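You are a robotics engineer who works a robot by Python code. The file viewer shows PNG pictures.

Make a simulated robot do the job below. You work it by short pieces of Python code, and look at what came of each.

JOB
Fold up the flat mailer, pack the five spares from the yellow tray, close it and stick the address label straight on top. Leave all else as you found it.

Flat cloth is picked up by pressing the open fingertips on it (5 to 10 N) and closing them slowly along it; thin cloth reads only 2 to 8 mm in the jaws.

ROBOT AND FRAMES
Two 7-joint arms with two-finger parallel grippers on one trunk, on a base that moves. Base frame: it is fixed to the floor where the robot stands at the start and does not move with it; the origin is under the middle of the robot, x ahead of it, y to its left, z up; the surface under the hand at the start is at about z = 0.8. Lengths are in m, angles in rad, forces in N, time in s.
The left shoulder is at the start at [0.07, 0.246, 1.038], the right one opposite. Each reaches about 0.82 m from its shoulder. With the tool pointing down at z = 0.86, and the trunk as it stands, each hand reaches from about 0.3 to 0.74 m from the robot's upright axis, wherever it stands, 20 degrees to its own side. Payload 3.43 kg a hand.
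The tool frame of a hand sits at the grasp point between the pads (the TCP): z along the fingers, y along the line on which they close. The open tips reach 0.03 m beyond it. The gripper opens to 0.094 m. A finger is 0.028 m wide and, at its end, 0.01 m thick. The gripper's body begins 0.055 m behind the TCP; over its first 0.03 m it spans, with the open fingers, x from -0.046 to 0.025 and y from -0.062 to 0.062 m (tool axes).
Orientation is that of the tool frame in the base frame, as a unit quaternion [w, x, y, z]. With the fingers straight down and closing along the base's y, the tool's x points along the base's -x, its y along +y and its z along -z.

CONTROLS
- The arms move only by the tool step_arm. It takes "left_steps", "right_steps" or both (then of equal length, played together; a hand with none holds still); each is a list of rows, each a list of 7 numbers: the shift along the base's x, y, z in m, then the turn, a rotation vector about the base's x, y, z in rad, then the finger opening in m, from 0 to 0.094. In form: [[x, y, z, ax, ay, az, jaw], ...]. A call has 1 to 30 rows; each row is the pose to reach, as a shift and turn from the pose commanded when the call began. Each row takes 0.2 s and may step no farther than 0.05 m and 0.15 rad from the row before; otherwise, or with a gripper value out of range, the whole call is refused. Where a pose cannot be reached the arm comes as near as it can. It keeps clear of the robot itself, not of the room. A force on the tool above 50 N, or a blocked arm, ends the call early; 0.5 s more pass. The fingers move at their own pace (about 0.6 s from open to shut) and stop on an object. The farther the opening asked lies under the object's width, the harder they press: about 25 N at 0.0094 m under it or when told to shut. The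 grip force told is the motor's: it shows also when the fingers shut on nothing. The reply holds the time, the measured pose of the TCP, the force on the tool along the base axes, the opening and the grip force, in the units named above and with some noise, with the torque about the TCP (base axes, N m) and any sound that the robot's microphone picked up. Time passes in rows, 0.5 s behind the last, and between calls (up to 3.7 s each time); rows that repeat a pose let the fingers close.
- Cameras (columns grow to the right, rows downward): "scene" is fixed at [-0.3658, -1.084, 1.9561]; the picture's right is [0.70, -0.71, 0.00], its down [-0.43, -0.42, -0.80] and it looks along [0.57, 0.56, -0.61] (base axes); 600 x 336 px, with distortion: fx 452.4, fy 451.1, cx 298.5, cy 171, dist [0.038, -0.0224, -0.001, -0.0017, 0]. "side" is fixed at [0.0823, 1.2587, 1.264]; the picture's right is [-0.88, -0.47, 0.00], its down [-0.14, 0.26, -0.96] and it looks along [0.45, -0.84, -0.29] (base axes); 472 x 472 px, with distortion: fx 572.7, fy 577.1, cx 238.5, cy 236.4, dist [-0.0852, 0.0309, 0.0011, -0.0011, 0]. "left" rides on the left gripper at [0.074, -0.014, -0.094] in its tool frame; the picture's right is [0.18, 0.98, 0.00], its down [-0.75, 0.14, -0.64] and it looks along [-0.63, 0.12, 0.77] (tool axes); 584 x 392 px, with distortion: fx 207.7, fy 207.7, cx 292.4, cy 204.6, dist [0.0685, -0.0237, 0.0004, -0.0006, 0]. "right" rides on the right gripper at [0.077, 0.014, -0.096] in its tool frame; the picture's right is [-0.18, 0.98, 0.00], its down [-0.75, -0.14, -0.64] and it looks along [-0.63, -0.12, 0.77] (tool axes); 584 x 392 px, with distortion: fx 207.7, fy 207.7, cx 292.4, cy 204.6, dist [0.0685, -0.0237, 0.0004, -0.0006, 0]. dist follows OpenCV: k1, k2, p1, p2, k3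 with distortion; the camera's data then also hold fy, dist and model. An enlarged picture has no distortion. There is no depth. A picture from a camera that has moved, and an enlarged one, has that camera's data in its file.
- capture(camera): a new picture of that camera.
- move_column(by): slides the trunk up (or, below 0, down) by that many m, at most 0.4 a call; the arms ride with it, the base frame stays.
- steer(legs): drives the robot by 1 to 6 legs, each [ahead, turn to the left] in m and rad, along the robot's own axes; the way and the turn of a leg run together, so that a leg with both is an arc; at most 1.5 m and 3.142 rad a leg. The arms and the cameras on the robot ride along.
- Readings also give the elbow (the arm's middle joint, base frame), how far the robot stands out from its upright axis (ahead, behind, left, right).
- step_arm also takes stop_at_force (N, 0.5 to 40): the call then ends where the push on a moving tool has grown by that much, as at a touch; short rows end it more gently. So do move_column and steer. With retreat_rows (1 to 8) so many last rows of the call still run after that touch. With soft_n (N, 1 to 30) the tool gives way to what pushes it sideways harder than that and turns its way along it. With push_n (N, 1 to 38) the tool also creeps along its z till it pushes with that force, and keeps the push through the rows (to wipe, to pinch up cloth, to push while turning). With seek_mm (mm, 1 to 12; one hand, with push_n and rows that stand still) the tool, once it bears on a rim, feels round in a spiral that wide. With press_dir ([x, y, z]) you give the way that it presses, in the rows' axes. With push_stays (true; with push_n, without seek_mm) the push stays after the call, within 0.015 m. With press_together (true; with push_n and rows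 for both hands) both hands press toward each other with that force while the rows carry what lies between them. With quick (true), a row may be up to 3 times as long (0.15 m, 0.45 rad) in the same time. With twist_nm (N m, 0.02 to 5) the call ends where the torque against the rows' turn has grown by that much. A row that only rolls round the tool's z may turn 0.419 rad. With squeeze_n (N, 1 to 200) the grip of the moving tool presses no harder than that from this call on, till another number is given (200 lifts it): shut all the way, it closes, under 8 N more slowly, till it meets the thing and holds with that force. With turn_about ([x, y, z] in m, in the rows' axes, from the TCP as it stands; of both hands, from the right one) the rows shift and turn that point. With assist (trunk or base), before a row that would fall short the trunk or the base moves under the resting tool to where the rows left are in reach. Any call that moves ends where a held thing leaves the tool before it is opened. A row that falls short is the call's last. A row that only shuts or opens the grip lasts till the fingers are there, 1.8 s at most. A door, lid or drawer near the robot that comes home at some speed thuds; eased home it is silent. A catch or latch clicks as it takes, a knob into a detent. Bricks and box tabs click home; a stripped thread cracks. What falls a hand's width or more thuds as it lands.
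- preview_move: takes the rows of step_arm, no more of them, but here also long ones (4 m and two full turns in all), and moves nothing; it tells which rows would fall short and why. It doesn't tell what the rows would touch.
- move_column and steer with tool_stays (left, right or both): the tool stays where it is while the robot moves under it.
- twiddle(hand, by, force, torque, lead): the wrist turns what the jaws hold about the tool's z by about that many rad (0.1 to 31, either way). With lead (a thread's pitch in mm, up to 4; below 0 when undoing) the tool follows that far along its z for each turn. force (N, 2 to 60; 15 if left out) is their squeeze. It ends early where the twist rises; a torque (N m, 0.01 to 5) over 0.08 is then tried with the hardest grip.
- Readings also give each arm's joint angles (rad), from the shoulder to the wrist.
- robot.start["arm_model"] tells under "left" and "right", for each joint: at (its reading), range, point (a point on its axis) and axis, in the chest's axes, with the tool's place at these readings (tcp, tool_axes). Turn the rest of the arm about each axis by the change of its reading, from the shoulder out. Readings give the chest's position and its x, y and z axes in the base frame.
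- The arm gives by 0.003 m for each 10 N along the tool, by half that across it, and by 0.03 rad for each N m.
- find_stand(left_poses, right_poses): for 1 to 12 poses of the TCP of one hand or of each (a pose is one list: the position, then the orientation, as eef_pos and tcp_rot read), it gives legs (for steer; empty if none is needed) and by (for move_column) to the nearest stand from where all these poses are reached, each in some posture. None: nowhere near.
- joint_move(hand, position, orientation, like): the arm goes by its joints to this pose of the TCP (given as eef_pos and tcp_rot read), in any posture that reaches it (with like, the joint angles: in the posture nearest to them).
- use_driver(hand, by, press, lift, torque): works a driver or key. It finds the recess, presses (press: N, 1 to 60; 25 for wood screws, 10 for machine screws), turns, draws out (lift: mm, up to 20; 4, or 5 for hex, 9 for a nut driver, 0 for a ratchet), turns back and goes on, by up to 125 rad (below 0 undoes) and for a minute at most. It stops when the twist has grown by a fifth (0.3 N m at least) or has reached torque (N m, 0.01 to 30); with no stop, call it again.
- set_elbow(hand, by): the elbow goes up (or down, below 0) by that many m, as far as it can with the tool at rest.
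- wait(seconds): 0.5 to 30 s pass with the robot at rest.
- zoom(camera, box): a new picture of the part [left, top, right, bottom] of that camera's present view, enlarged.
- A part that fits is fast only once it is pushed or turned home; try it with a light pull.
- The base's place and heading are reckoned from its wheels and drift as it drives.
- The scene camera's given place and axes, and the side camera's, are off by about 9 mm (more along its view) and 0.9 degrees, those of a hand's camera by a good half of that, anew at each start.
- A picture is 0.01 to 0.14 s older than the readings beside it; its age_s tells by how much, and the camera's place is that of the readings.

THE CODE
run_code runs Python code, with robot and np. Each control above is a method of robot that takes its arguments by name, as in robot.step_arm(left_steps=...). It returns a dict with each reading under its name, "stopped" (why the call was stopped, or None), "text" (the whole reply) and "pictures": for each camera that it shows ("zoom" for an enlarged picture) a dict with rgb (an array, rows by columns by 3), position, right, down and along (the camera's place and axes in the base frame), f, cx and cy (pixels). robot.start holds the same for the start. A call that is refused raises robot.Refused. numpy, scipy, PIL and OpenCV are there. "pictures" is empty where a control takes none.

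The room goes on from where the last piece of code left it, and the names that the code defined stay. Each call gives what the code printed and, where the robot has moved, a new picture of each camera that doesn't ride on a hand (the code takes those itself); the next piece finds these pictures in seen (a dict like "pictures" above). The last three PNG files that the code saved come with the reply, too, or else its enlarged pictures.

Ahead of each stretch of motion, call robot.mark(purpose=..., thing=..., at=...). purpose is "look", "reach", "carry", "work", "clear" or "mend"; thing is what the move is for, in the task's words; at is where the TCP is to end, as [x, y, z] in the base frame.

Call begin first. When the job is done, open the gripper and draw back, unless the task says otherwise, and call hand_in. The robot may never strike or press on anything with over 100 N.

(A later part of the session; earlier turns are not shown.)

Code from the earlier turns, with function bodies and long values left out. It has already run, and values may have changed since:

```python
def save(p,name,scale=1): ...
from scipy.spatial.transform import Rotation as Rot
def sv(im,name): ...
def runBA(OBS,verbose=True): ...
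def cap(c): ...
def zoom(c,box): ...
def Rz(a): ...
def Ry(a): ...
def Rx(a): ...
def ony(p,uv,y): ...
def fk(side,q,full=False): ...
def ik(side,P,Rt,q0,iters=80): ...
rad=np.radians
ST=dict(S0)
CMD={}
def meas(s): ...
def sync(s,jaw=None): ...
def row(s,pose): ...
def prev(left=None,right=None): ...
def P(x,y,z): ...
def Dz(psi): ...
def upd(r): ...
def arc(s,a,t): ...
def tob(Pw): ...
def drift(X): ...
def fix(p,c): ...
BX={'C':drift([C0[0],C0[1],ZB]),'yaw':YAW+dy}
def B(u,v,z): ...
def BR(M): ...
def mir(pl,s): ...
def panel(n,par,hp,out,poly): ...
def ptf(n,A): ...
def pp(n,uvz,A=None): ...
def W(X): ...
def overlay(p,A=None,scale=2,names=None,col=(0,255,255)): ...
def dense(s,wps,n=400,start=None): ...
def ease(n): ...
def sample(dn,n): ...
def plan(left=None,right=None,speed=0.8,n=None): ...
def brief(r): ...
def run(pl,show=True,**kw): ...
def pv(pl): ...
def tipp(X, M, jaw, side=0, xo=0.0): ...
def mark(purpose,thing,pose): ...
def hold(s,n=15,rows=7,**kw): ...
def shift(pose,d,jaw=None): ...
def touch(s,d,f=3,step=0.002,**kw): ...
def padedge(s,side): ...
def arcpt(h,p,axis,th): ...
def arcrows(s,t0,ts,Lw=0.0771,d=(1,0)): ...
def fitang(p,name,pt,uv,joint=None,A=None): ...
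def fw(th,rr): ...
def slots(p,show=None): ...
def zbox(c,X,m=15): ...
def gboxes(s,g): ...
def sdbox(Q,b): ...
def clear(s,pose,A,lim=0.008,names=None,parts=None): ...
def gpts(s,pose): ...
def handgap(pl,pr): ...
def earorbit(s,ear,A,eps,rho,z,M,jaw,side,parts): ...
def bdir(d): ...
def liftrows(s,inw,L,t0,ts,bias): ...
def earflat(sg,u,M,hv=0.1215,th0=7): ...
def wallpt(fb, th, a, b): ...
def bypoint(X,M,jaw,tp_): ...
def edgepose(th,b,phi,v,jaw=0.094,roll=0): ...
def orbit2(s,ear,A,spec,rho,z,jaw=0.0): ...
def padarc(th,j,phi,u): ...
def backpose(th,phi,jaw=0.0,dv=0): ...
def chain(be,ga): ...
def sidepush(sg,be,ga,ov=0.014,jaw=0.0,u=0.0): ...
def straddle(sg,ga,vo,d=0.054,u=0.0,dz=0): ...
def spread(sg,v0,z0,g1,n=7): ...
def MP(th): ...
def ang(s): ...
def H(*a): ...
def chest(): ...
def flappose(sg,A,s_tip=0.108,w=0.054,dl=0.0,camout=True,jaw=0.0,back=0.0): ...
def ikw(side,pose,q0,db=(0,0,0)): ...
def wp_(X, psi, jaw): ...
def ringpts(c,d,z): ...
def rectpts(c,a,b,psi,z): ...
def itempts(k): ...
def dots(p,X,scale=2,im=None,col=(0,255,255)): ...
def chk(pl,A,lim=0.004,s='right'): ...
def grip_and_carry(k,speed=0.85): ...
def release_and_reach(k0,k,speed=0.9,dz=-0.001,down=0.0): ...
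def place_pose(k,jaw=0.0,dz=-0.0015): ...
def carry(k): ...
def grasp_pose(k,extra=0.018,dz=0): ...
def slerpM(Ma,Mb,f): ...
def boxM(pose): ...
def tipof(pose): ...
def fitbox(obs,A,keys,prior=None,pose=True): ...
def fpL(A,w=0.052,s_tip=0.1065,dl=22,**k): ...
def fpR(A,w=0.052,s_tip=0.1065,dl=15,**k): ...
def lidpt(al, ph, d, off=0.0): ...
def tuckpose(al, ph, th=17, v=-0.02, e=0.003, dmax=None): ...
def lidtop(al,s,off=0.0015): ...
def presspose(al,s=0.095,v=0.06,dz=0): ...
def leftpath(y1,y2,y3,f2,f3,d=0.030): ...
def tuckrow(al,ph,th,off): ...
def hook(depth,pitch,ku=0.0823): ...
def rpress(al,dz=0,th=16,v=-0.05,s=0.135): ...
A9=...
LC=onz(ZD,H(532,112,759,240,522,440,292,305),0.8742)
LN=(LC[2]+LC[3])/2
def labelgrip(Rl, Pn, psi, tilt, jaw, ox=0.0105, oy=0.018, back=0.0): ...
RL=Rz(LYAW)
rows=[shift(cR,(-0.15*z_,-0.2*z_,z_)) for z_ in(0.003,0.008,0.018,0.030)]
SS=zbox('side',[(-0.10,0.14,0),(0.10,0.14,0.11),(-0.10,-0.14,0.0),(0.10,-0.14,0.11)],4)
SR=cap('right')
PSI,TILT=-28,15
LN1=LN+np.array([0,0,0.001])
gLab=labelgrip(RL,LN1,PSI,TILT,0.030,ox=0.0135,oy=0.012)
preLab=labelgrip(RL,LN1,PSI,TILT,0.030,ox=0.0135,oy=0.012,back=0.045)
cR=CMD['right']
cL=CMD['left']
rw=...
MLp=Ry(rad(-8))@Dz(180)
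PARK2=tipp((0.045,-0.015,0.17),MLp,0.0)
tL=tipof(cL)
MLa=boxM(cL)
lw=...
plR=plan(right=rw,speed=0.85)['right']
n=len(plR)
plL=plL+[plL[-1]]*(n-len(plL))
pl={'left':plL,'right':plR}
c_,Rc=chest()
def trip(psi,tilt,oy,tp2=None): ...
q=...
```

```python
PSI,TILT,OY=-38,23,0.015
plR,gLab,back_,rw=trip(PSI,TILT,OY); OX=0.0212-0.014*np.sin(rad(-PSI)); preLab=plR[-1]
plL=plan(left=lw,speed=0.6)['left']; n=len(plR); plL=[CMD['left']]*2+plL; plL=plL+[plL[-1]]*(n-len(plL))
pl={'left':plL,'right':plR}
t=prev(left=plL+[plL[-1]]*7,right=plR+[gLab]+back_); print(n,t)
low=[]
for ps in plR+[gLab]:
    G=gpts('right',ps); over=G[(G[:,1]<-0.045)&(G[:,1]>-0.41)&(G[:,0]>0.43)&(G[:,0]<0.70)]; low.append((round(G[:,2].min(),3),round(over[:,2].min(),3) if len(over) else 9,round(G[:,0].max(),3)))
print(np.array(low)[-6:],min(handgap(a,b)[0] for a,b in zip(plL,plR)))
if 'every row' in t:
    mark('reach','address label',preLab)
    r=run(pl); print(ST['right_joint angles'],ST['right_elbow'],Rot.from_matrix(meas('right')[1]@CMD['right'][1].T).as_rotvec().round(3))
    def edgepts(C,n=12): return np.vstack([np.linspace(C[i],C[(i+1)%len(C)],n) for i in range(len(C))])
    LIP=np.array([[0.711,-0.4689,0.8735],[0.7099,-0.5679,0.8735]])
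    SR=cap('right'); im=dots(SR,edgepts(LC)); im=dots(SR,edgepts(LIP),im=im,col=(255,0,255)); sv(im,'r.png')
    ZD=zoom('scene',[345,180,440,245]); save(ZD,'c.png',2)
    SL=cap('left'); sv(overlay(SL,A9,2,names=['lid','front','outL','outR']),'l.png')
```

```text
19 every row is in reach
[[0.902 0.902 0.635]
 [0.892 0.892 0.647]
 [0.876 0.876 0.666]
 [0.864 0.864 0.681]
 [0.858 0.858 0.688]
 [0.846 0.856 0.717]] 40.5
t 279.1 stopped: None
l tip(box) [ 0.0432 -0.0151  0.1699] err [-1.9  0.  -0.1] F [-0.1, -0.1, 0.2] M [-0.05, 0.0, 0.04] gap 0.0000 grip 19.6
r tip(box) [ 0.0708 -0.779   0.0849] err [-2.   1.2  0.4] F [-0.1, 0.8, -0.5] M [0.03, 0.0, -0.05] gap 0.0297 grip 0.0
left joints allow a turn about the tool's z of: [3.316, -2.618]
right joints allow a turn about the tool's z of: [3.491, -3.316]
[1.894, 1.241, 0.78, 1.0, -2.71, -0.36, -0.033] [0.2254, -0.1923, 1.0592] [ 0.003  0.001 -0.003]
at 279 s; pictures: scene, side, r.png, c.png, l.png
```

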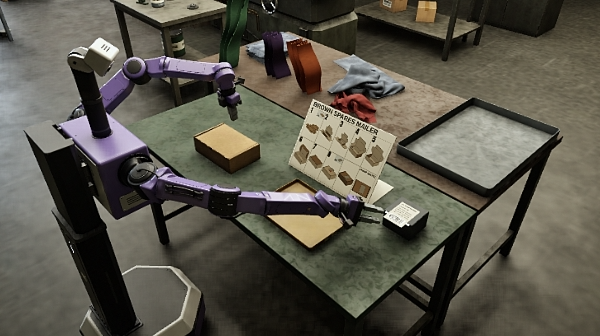

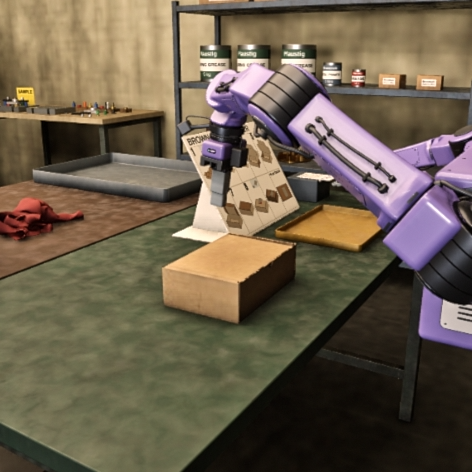

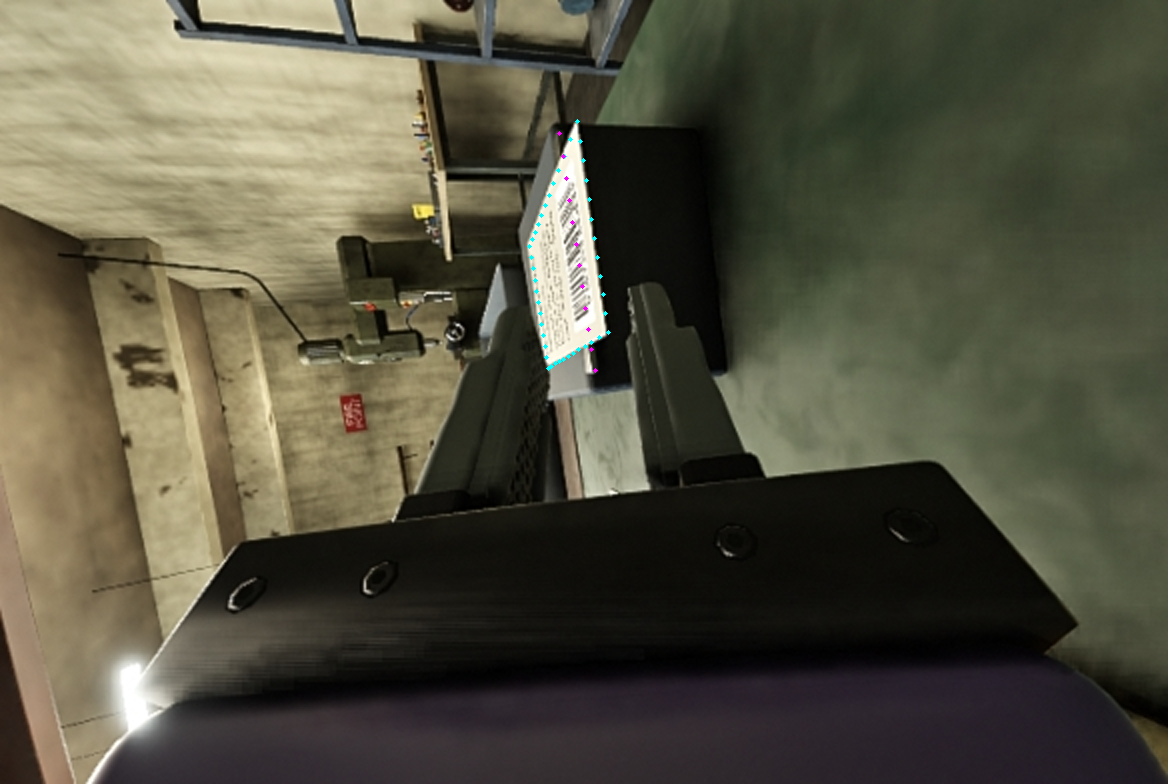

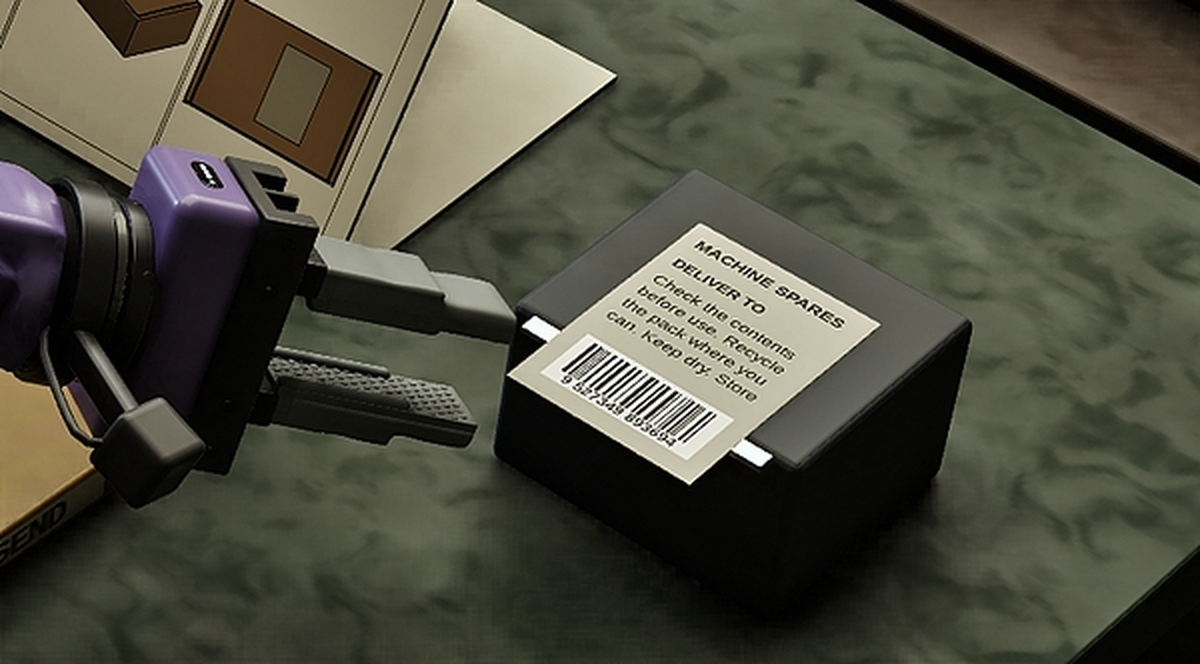

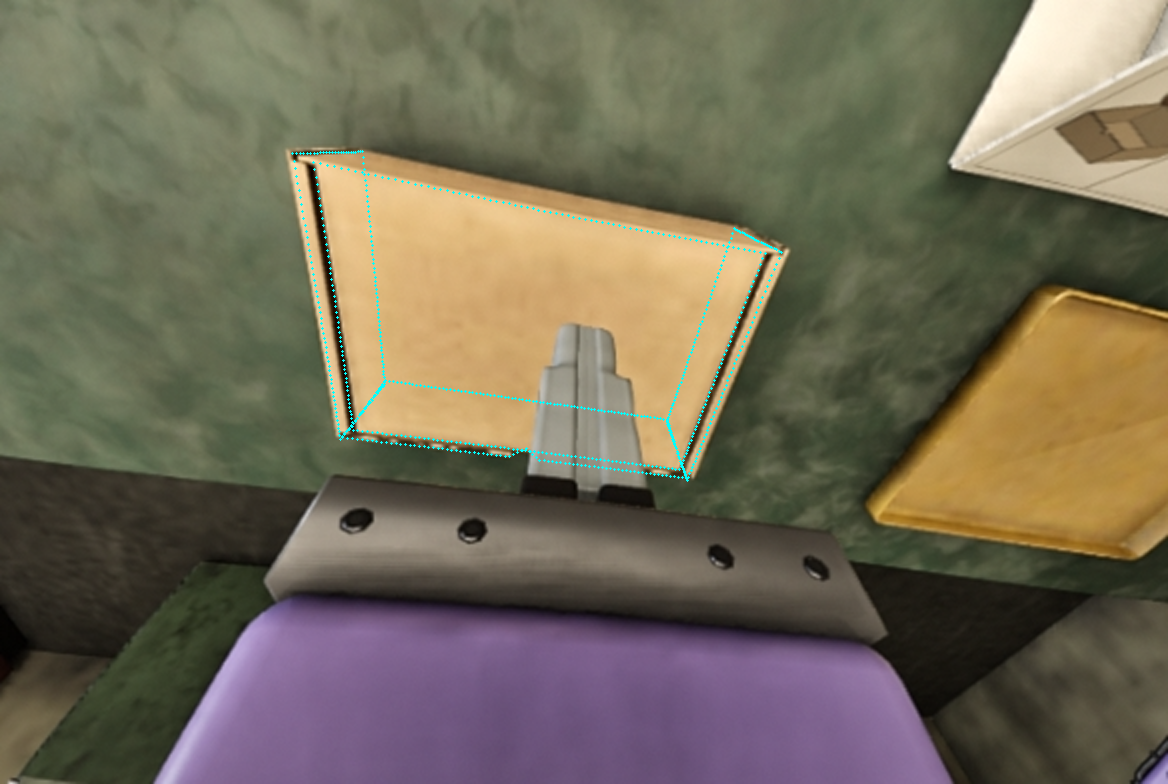

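```python
g=(gLab[0]+np.array([0.0015,-0.001,0.002]),gLab[1],0.030)
pl=plan(right=[g],n=5); t=pv(pl); print(t)
if 'every row' in t:
    mark('reach','address label',g)
    r=run(pl); print(ST['right_joint angles'])
    pm,Rm=meas('right'); print('tip',(pm+0.03*Rm[:,2]).round(4),'in label frame',(RL.T@(pm+0.03*Rm[:,2]-LN)).round(4))
    z=zoom('right',[220,40,400,240]); im=dots(z,edgepts(LC)); im=dots(z,edgepts(LIP),im=im,col=(255,0,255)); sv(im,'r.png')
    ZD=zoom('scene',[360,190,435,240]); save(ZD,'c.png',2)
```

```text
every row is in reach
t 281.4 stopped: None
l tip(box) [ 0.0432 -0.0153  0.1698] err [-1.9 -0.2 -0.2] F [1.1, 0.3, 0.3] M [0.0, -0.05, -0.02] gap 0.0000 grip 19.7
r tip(box) [ 0.1028 -0.8046  0.0753] err [-0.5  1.2  1.2] F [-0.2, -0.1, -0.2] M [-0.02, -0.05, 0.0] gap 0.0297 grip 0.1
right joints allow a turn about the tool's z of: [4.363, -3.491]
[1.665, 0.965, 0.668, 0.532, -2.552, -0.091, -0.005]
tip [ 0.6996 -0.5034  0.8783] in label frame [0.0135 0.0152 0.0041]
at 281 s; pictures: scene, side, r.png, c.png
```

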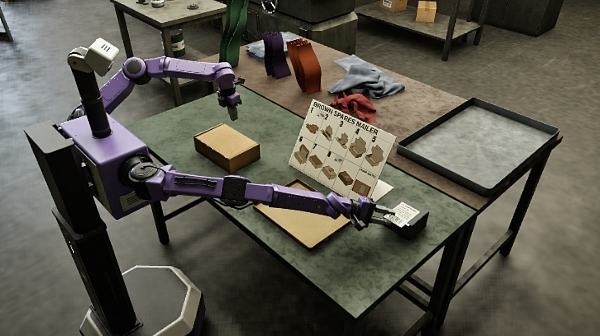

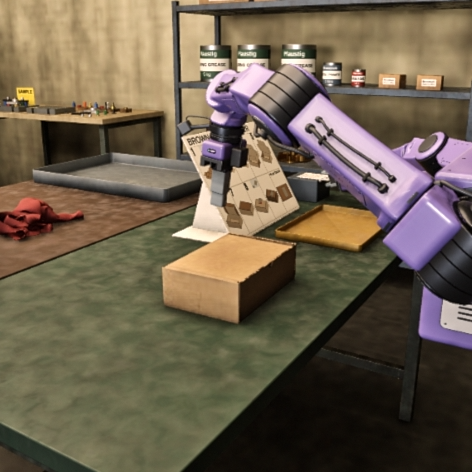

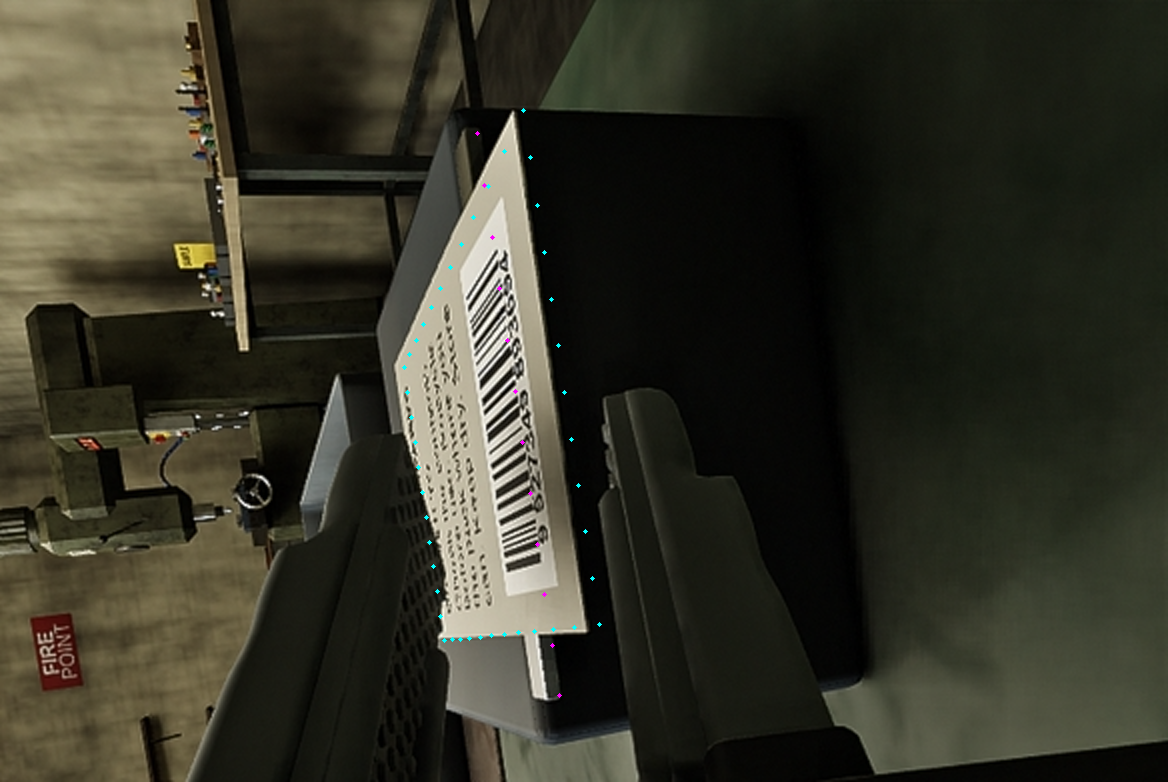

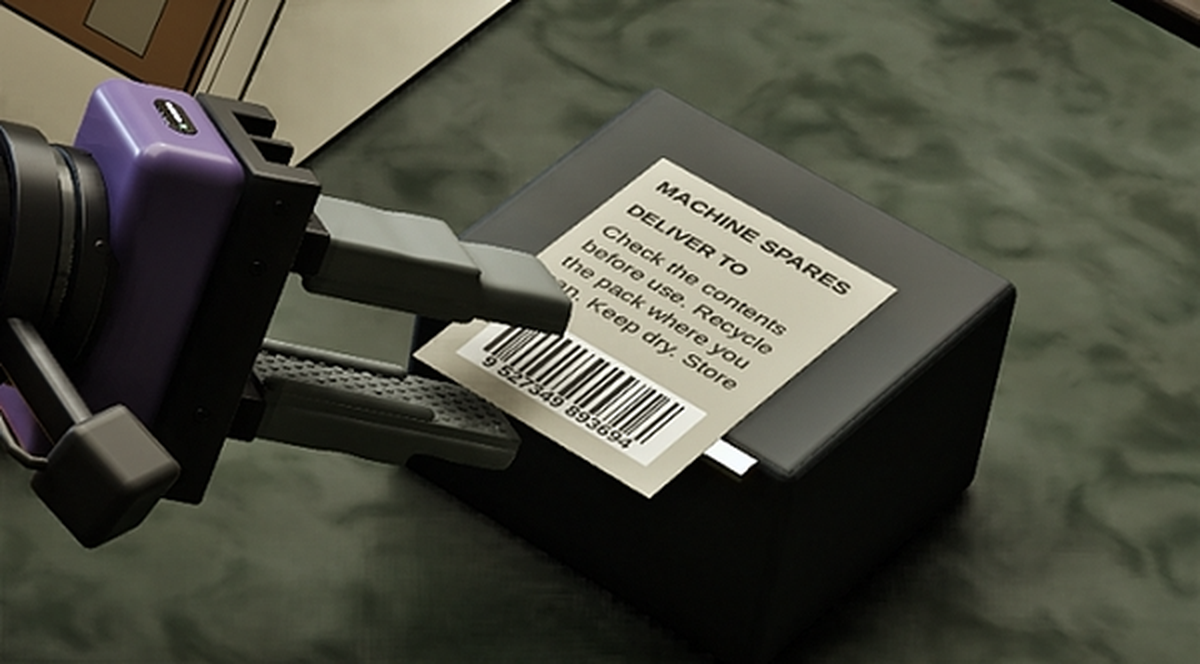

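```python
c=CMD['right']
mark('reach','address label',c)
r=run({'right':[(c[0],c[1],j) for j in(0.016,0.006,0.0)]})
z=zoom('right',[220,40,400,240]); im=dots(z,edgepts(LC)); sv(im,'r.png')
ZD=zoom('scene',[360,190,435,240]); sv(dots(ZD,edgepts(LC)),'c.png')
z=zoom('side',[270,160,350,215]); save(z,'s.png',1.5)
```

```text
t 282.8 stopped: None
l tip(box) [ 0.0436 -0.0142  0.1695] err [-1.5  1.  -0.5] F [0.0, 0.1, 0.2] M [0.0, 0.02, 0.01] gap 0.0000 grip 19.8
r tip(box) [ 0.1039 -0.8045  0.0744] err [0.5 1.2 0.2] F [-0.2, 3.1, 0.5] M [-0.03, -0.18, 0.04] gap 0.0055 grip 25.0
left_mean force: [0.03, 0.28, -0.27]
right_mean force: [-0.15, 1.21, 0.46]
right joints allow a turn about the tool's z of: [4.363, -3.491]
at 283 s; pictures: scene, side, r.png, c.png, s.png
```

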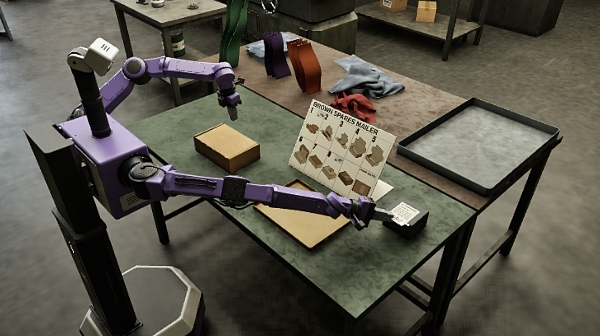

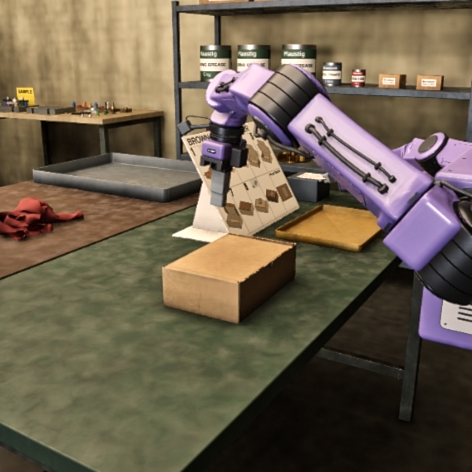

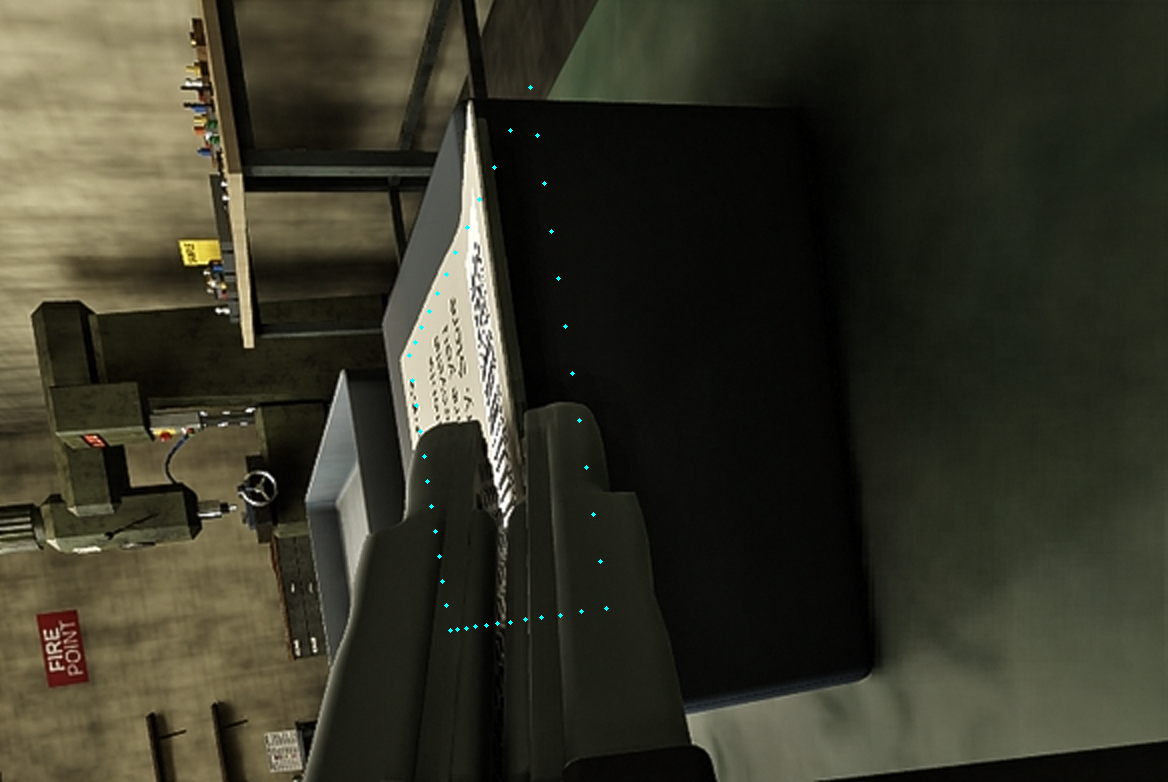

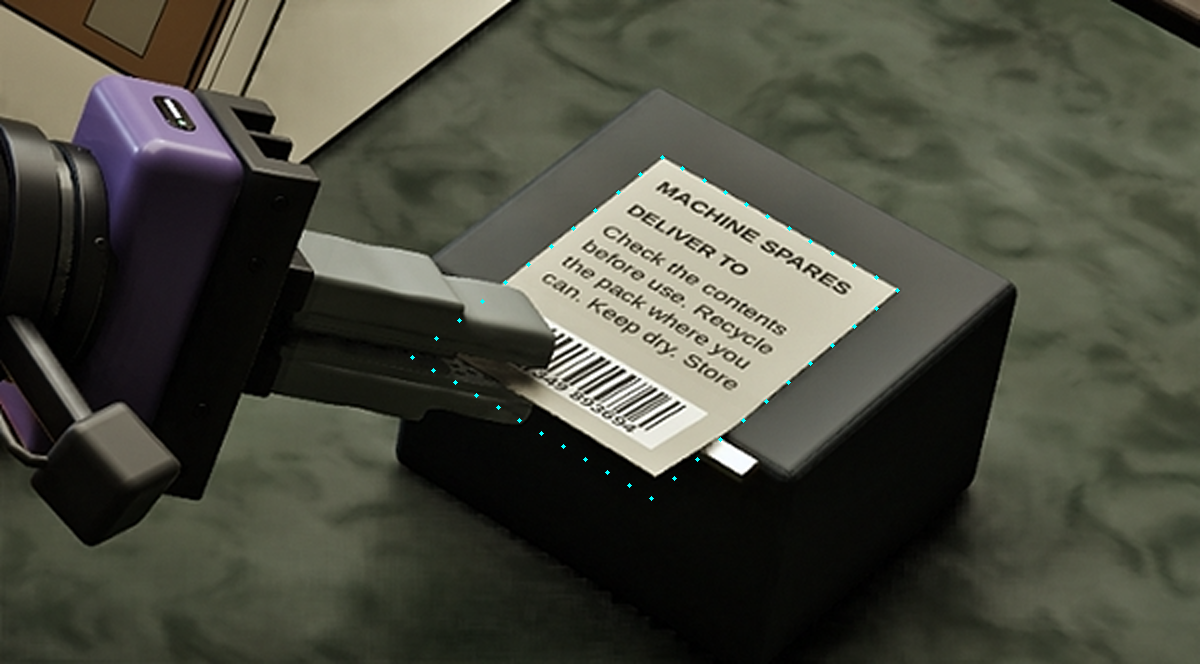

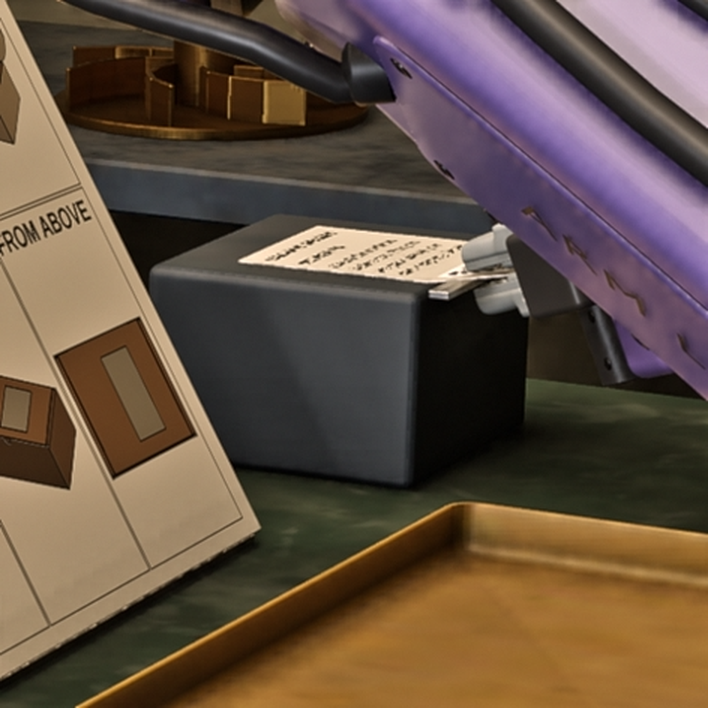

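```python
z=zoom('side',[308,178,338,203]); 
pm,Rm=meas('right'); g_=ST['right_finger_gap']
X=np.array([pm+Rm@np.array([x,y,0.03]) for y in(-g_/2,g_/2) for x in(0.014,-0.014)])
im=dots(z,X,2); im=dots(z,edgepts(LIP),2,im=im,col=(255,0,255)); sv(im,'s.png')
print((RL.T@(X-LN).T).T.round(4))
z=zoom('right',[270,120,330,200]); im=np.clip((z['rgb']/255.)**0.5*255,0,255).astype(np.uint8); z2=dict(z,rgb=im); im=dots(z2,X,2); im=dots(z2,edgepts(LIP,30),2,im=im,col=(255,0,255)); sv(im,'r.png')
z=zoom('scene',[380,205,405,225]); im=np.clip((z['rgb']/255.)**0.6*255,0,255).astype(np.uint8); z2=dict(z,rgb=im); im=dots(z2,X,2); im=dots(z2,edgepts(LIP,30),2,im=im,col=(255,0,255)); sv(im,'c.png')
```

```text
[[ 0.0077  0.0042  0.0091]
 [ 0.0236  0.0263  0.0024]
 [ 0.0056  0.0042  0.004 ]
 [ 0.0214  0.0263 -0.0027]]
at 283 s; pictures: s.png, r.png, c.png
```

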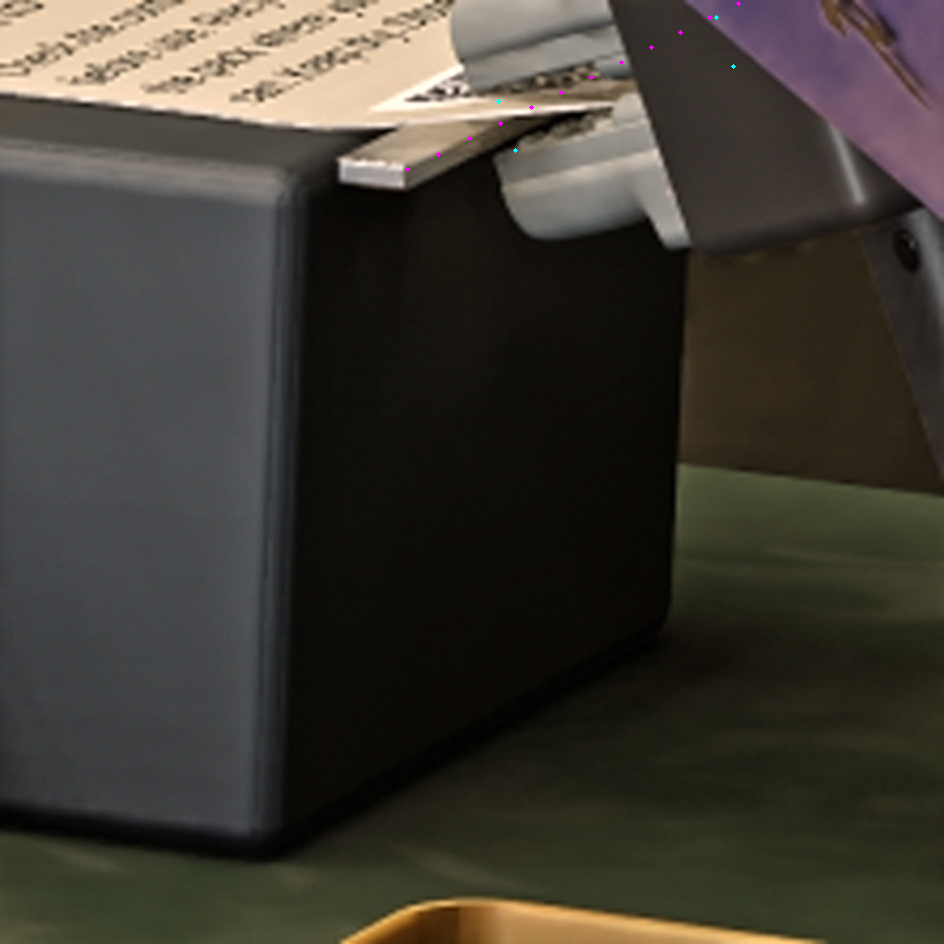

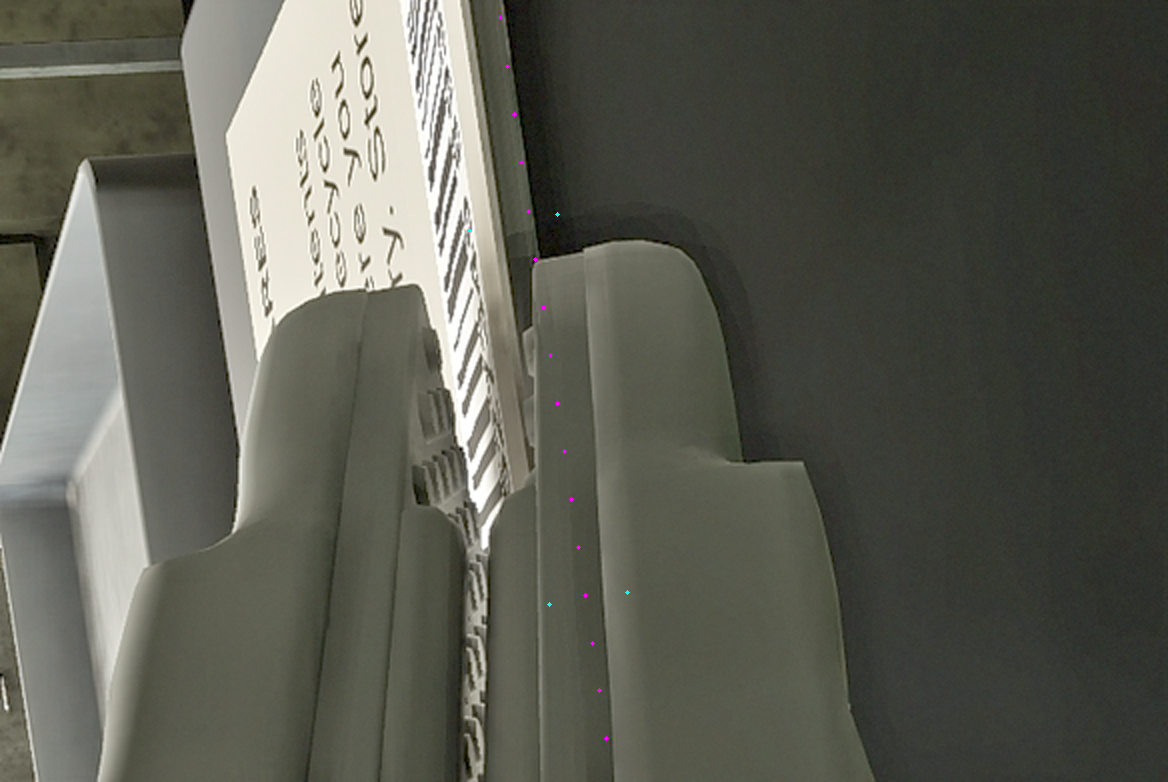

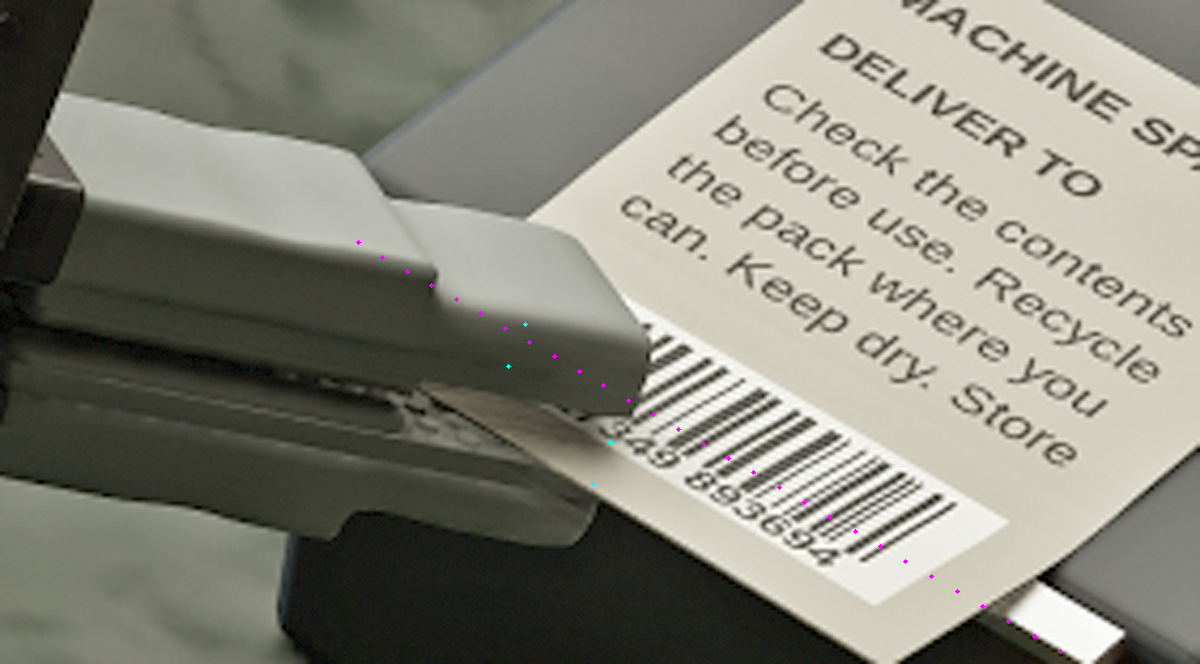

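```python
c=CMD['right']; d=np.array([-0.0045,-0.003,0.0012]); c2=(c[0]+d,c[1],0.012)
mark('mend','address label (pinch too near the lip)',c2)
r=run({'right':[(c[0],c[1],0.012),(c[0]+0.7*d,c[1],0.012),c2,c2,(c2[0],c2[1],0.0)]})
pm,Rm=meas('right'); g_=ST['right_finger_gap']
X=np.array([pm+Rm@np.array([x,y,0.03]) for y in(-g_/2,g_/2) for x in(0.014,-0.014)]); print((RL.T@(X-LN).T).T.round(4))
z=zoom('side',[300,172,345,208]); save(z,'s.png',2)
z=zoom('right',[240,70,360,220]); save(z,'r.png',2)
z=zoom('scene',[370,195,425,232]); sv(dots(z,edgepts(LC)),'c.png')
```

```text
t 284.6 stopped: None
l tip(box) [ 0.0425 -0.0134  0.1706] err [-2.6  1.8  0.6] F [-0.9, 0.3, -0.4] M [-0.02, 0.02, 0.02] gap 0.0000 grip 19.3
r tip(box) [ 0.0987 -0.8072  0.081 ] err [-0.4  1.5  5.2] F [-0.4, 2.3, 7.9] M [-0.05, -0.35, 0.07] gap 0.0006 grip 24.6
left_mean force: [0.17, -0.05, -0.1]
right_mean force: [0.22, 0.24, 4.44]
right joints allow a turn about the tool's z of: [4.363, -3.491]
[[0.0015 0.0014 0.0133]
 [0.0175 0.0235 0.0068]
 [0.0013 0.0014 0.0127]
 [0.0172 0.0235 0.0063]]
at 285 s; pictures: scene, side, s.png, r.png, c.png
```

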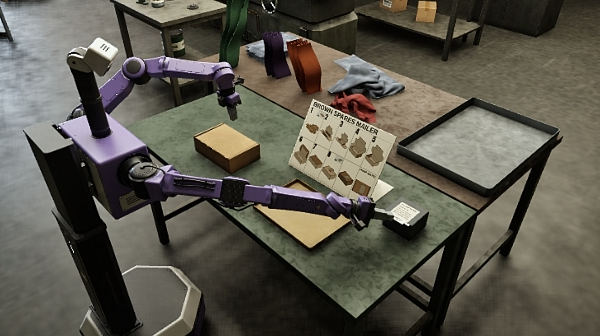

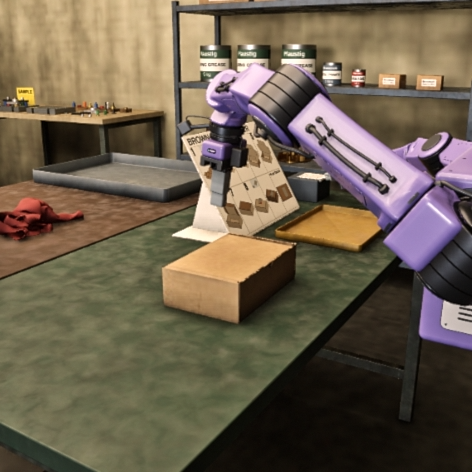

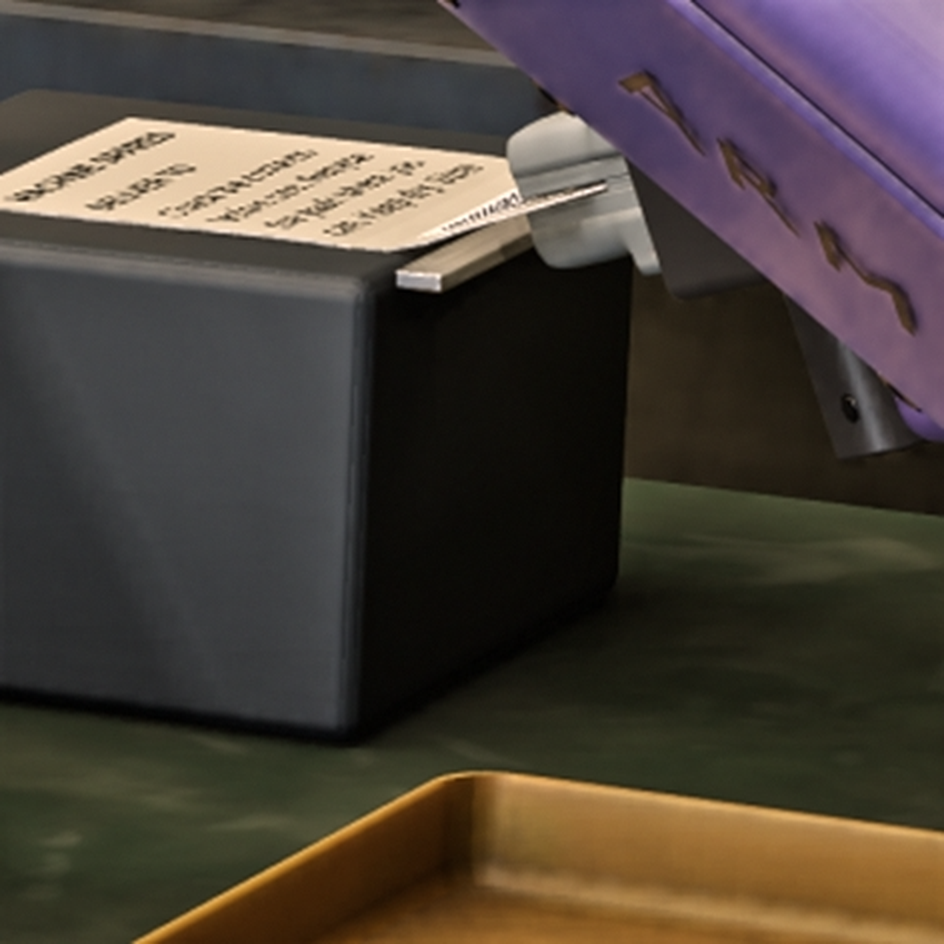

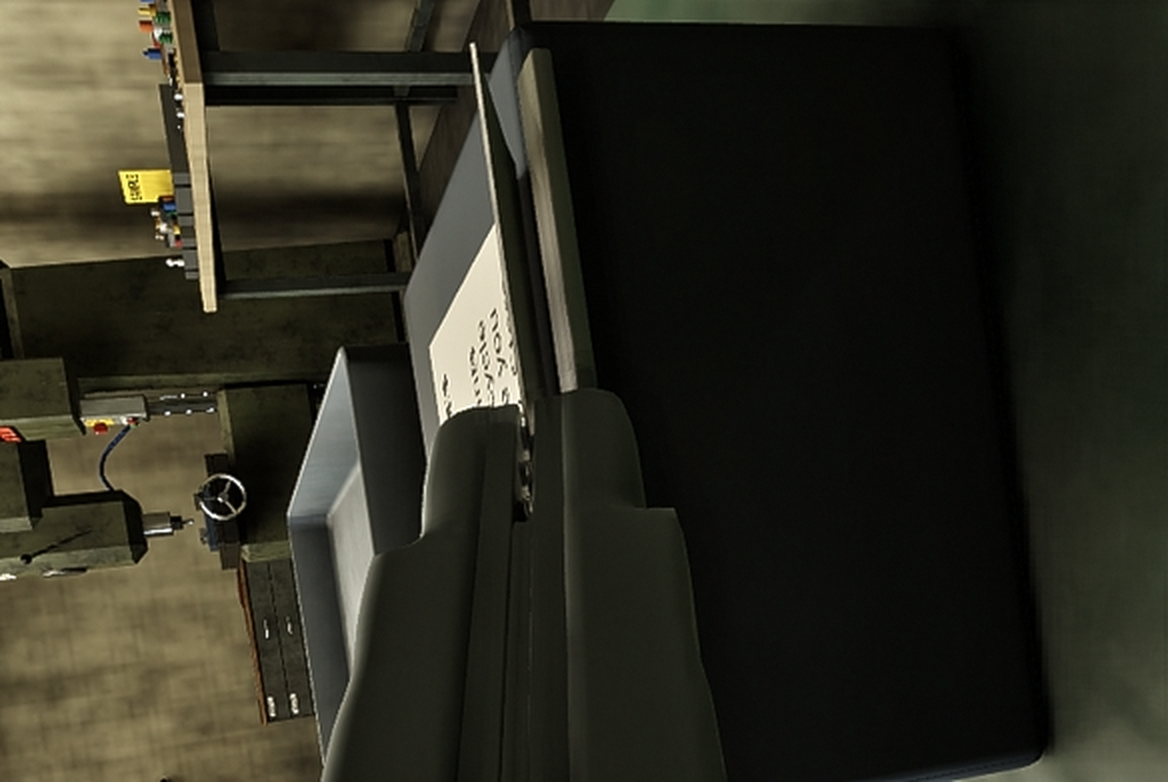

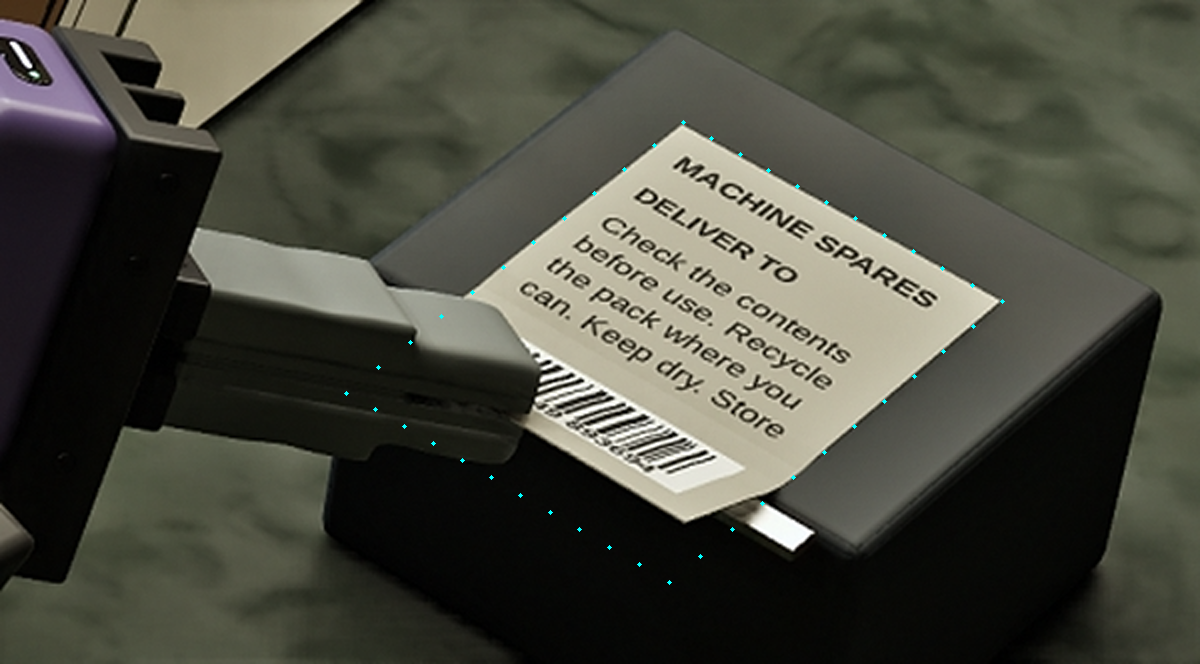

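```python
c=CMD['right']
rows=[(c[0]+np.array([x,0,z]),c[1],0.0) for x,z in((0,0.005),(0.0003,0.010),(0.0012,0.016),(0.002,0.022),(0.0028,0.029),(0.003,0.036))]
print(pv({'right':rows}))
mark('carry','address label',rows[-1])
r=run({'right':rows})
z=zoom('side',[285,160,355,215]); save(z,'s.png',2)
z=zoom('right',[200,40,400,240]); save(z,'r.png',2)
z=zoom('scene',[365,185,430,235]); sv(dots(z,edgepts(LC)),'c.png')
```

```text
every row is in reach
t 286.4 stopped: None
l tip(box) [ 0.044  -0.0156  0.1697] err [-1.1 -0.5 -0.3] F [-0.1, 0.3, -1.0] M [0.01, 0.0, -0.02] gap 0.0000 grip 18.9
r tip(box) [ 0.1019 -0.8077  0.1113] err [-0.1  1.  -0.1] F [-0.4, 0.4, -0.5] M [-0.03, -0.02, 0.0] gap 0.0007 grip 25.0
right joints allow a turn about the tool's z of: [4.014, -3.491]
at 286 s; pictures: scene, side, s.png, r.png, c.png
```

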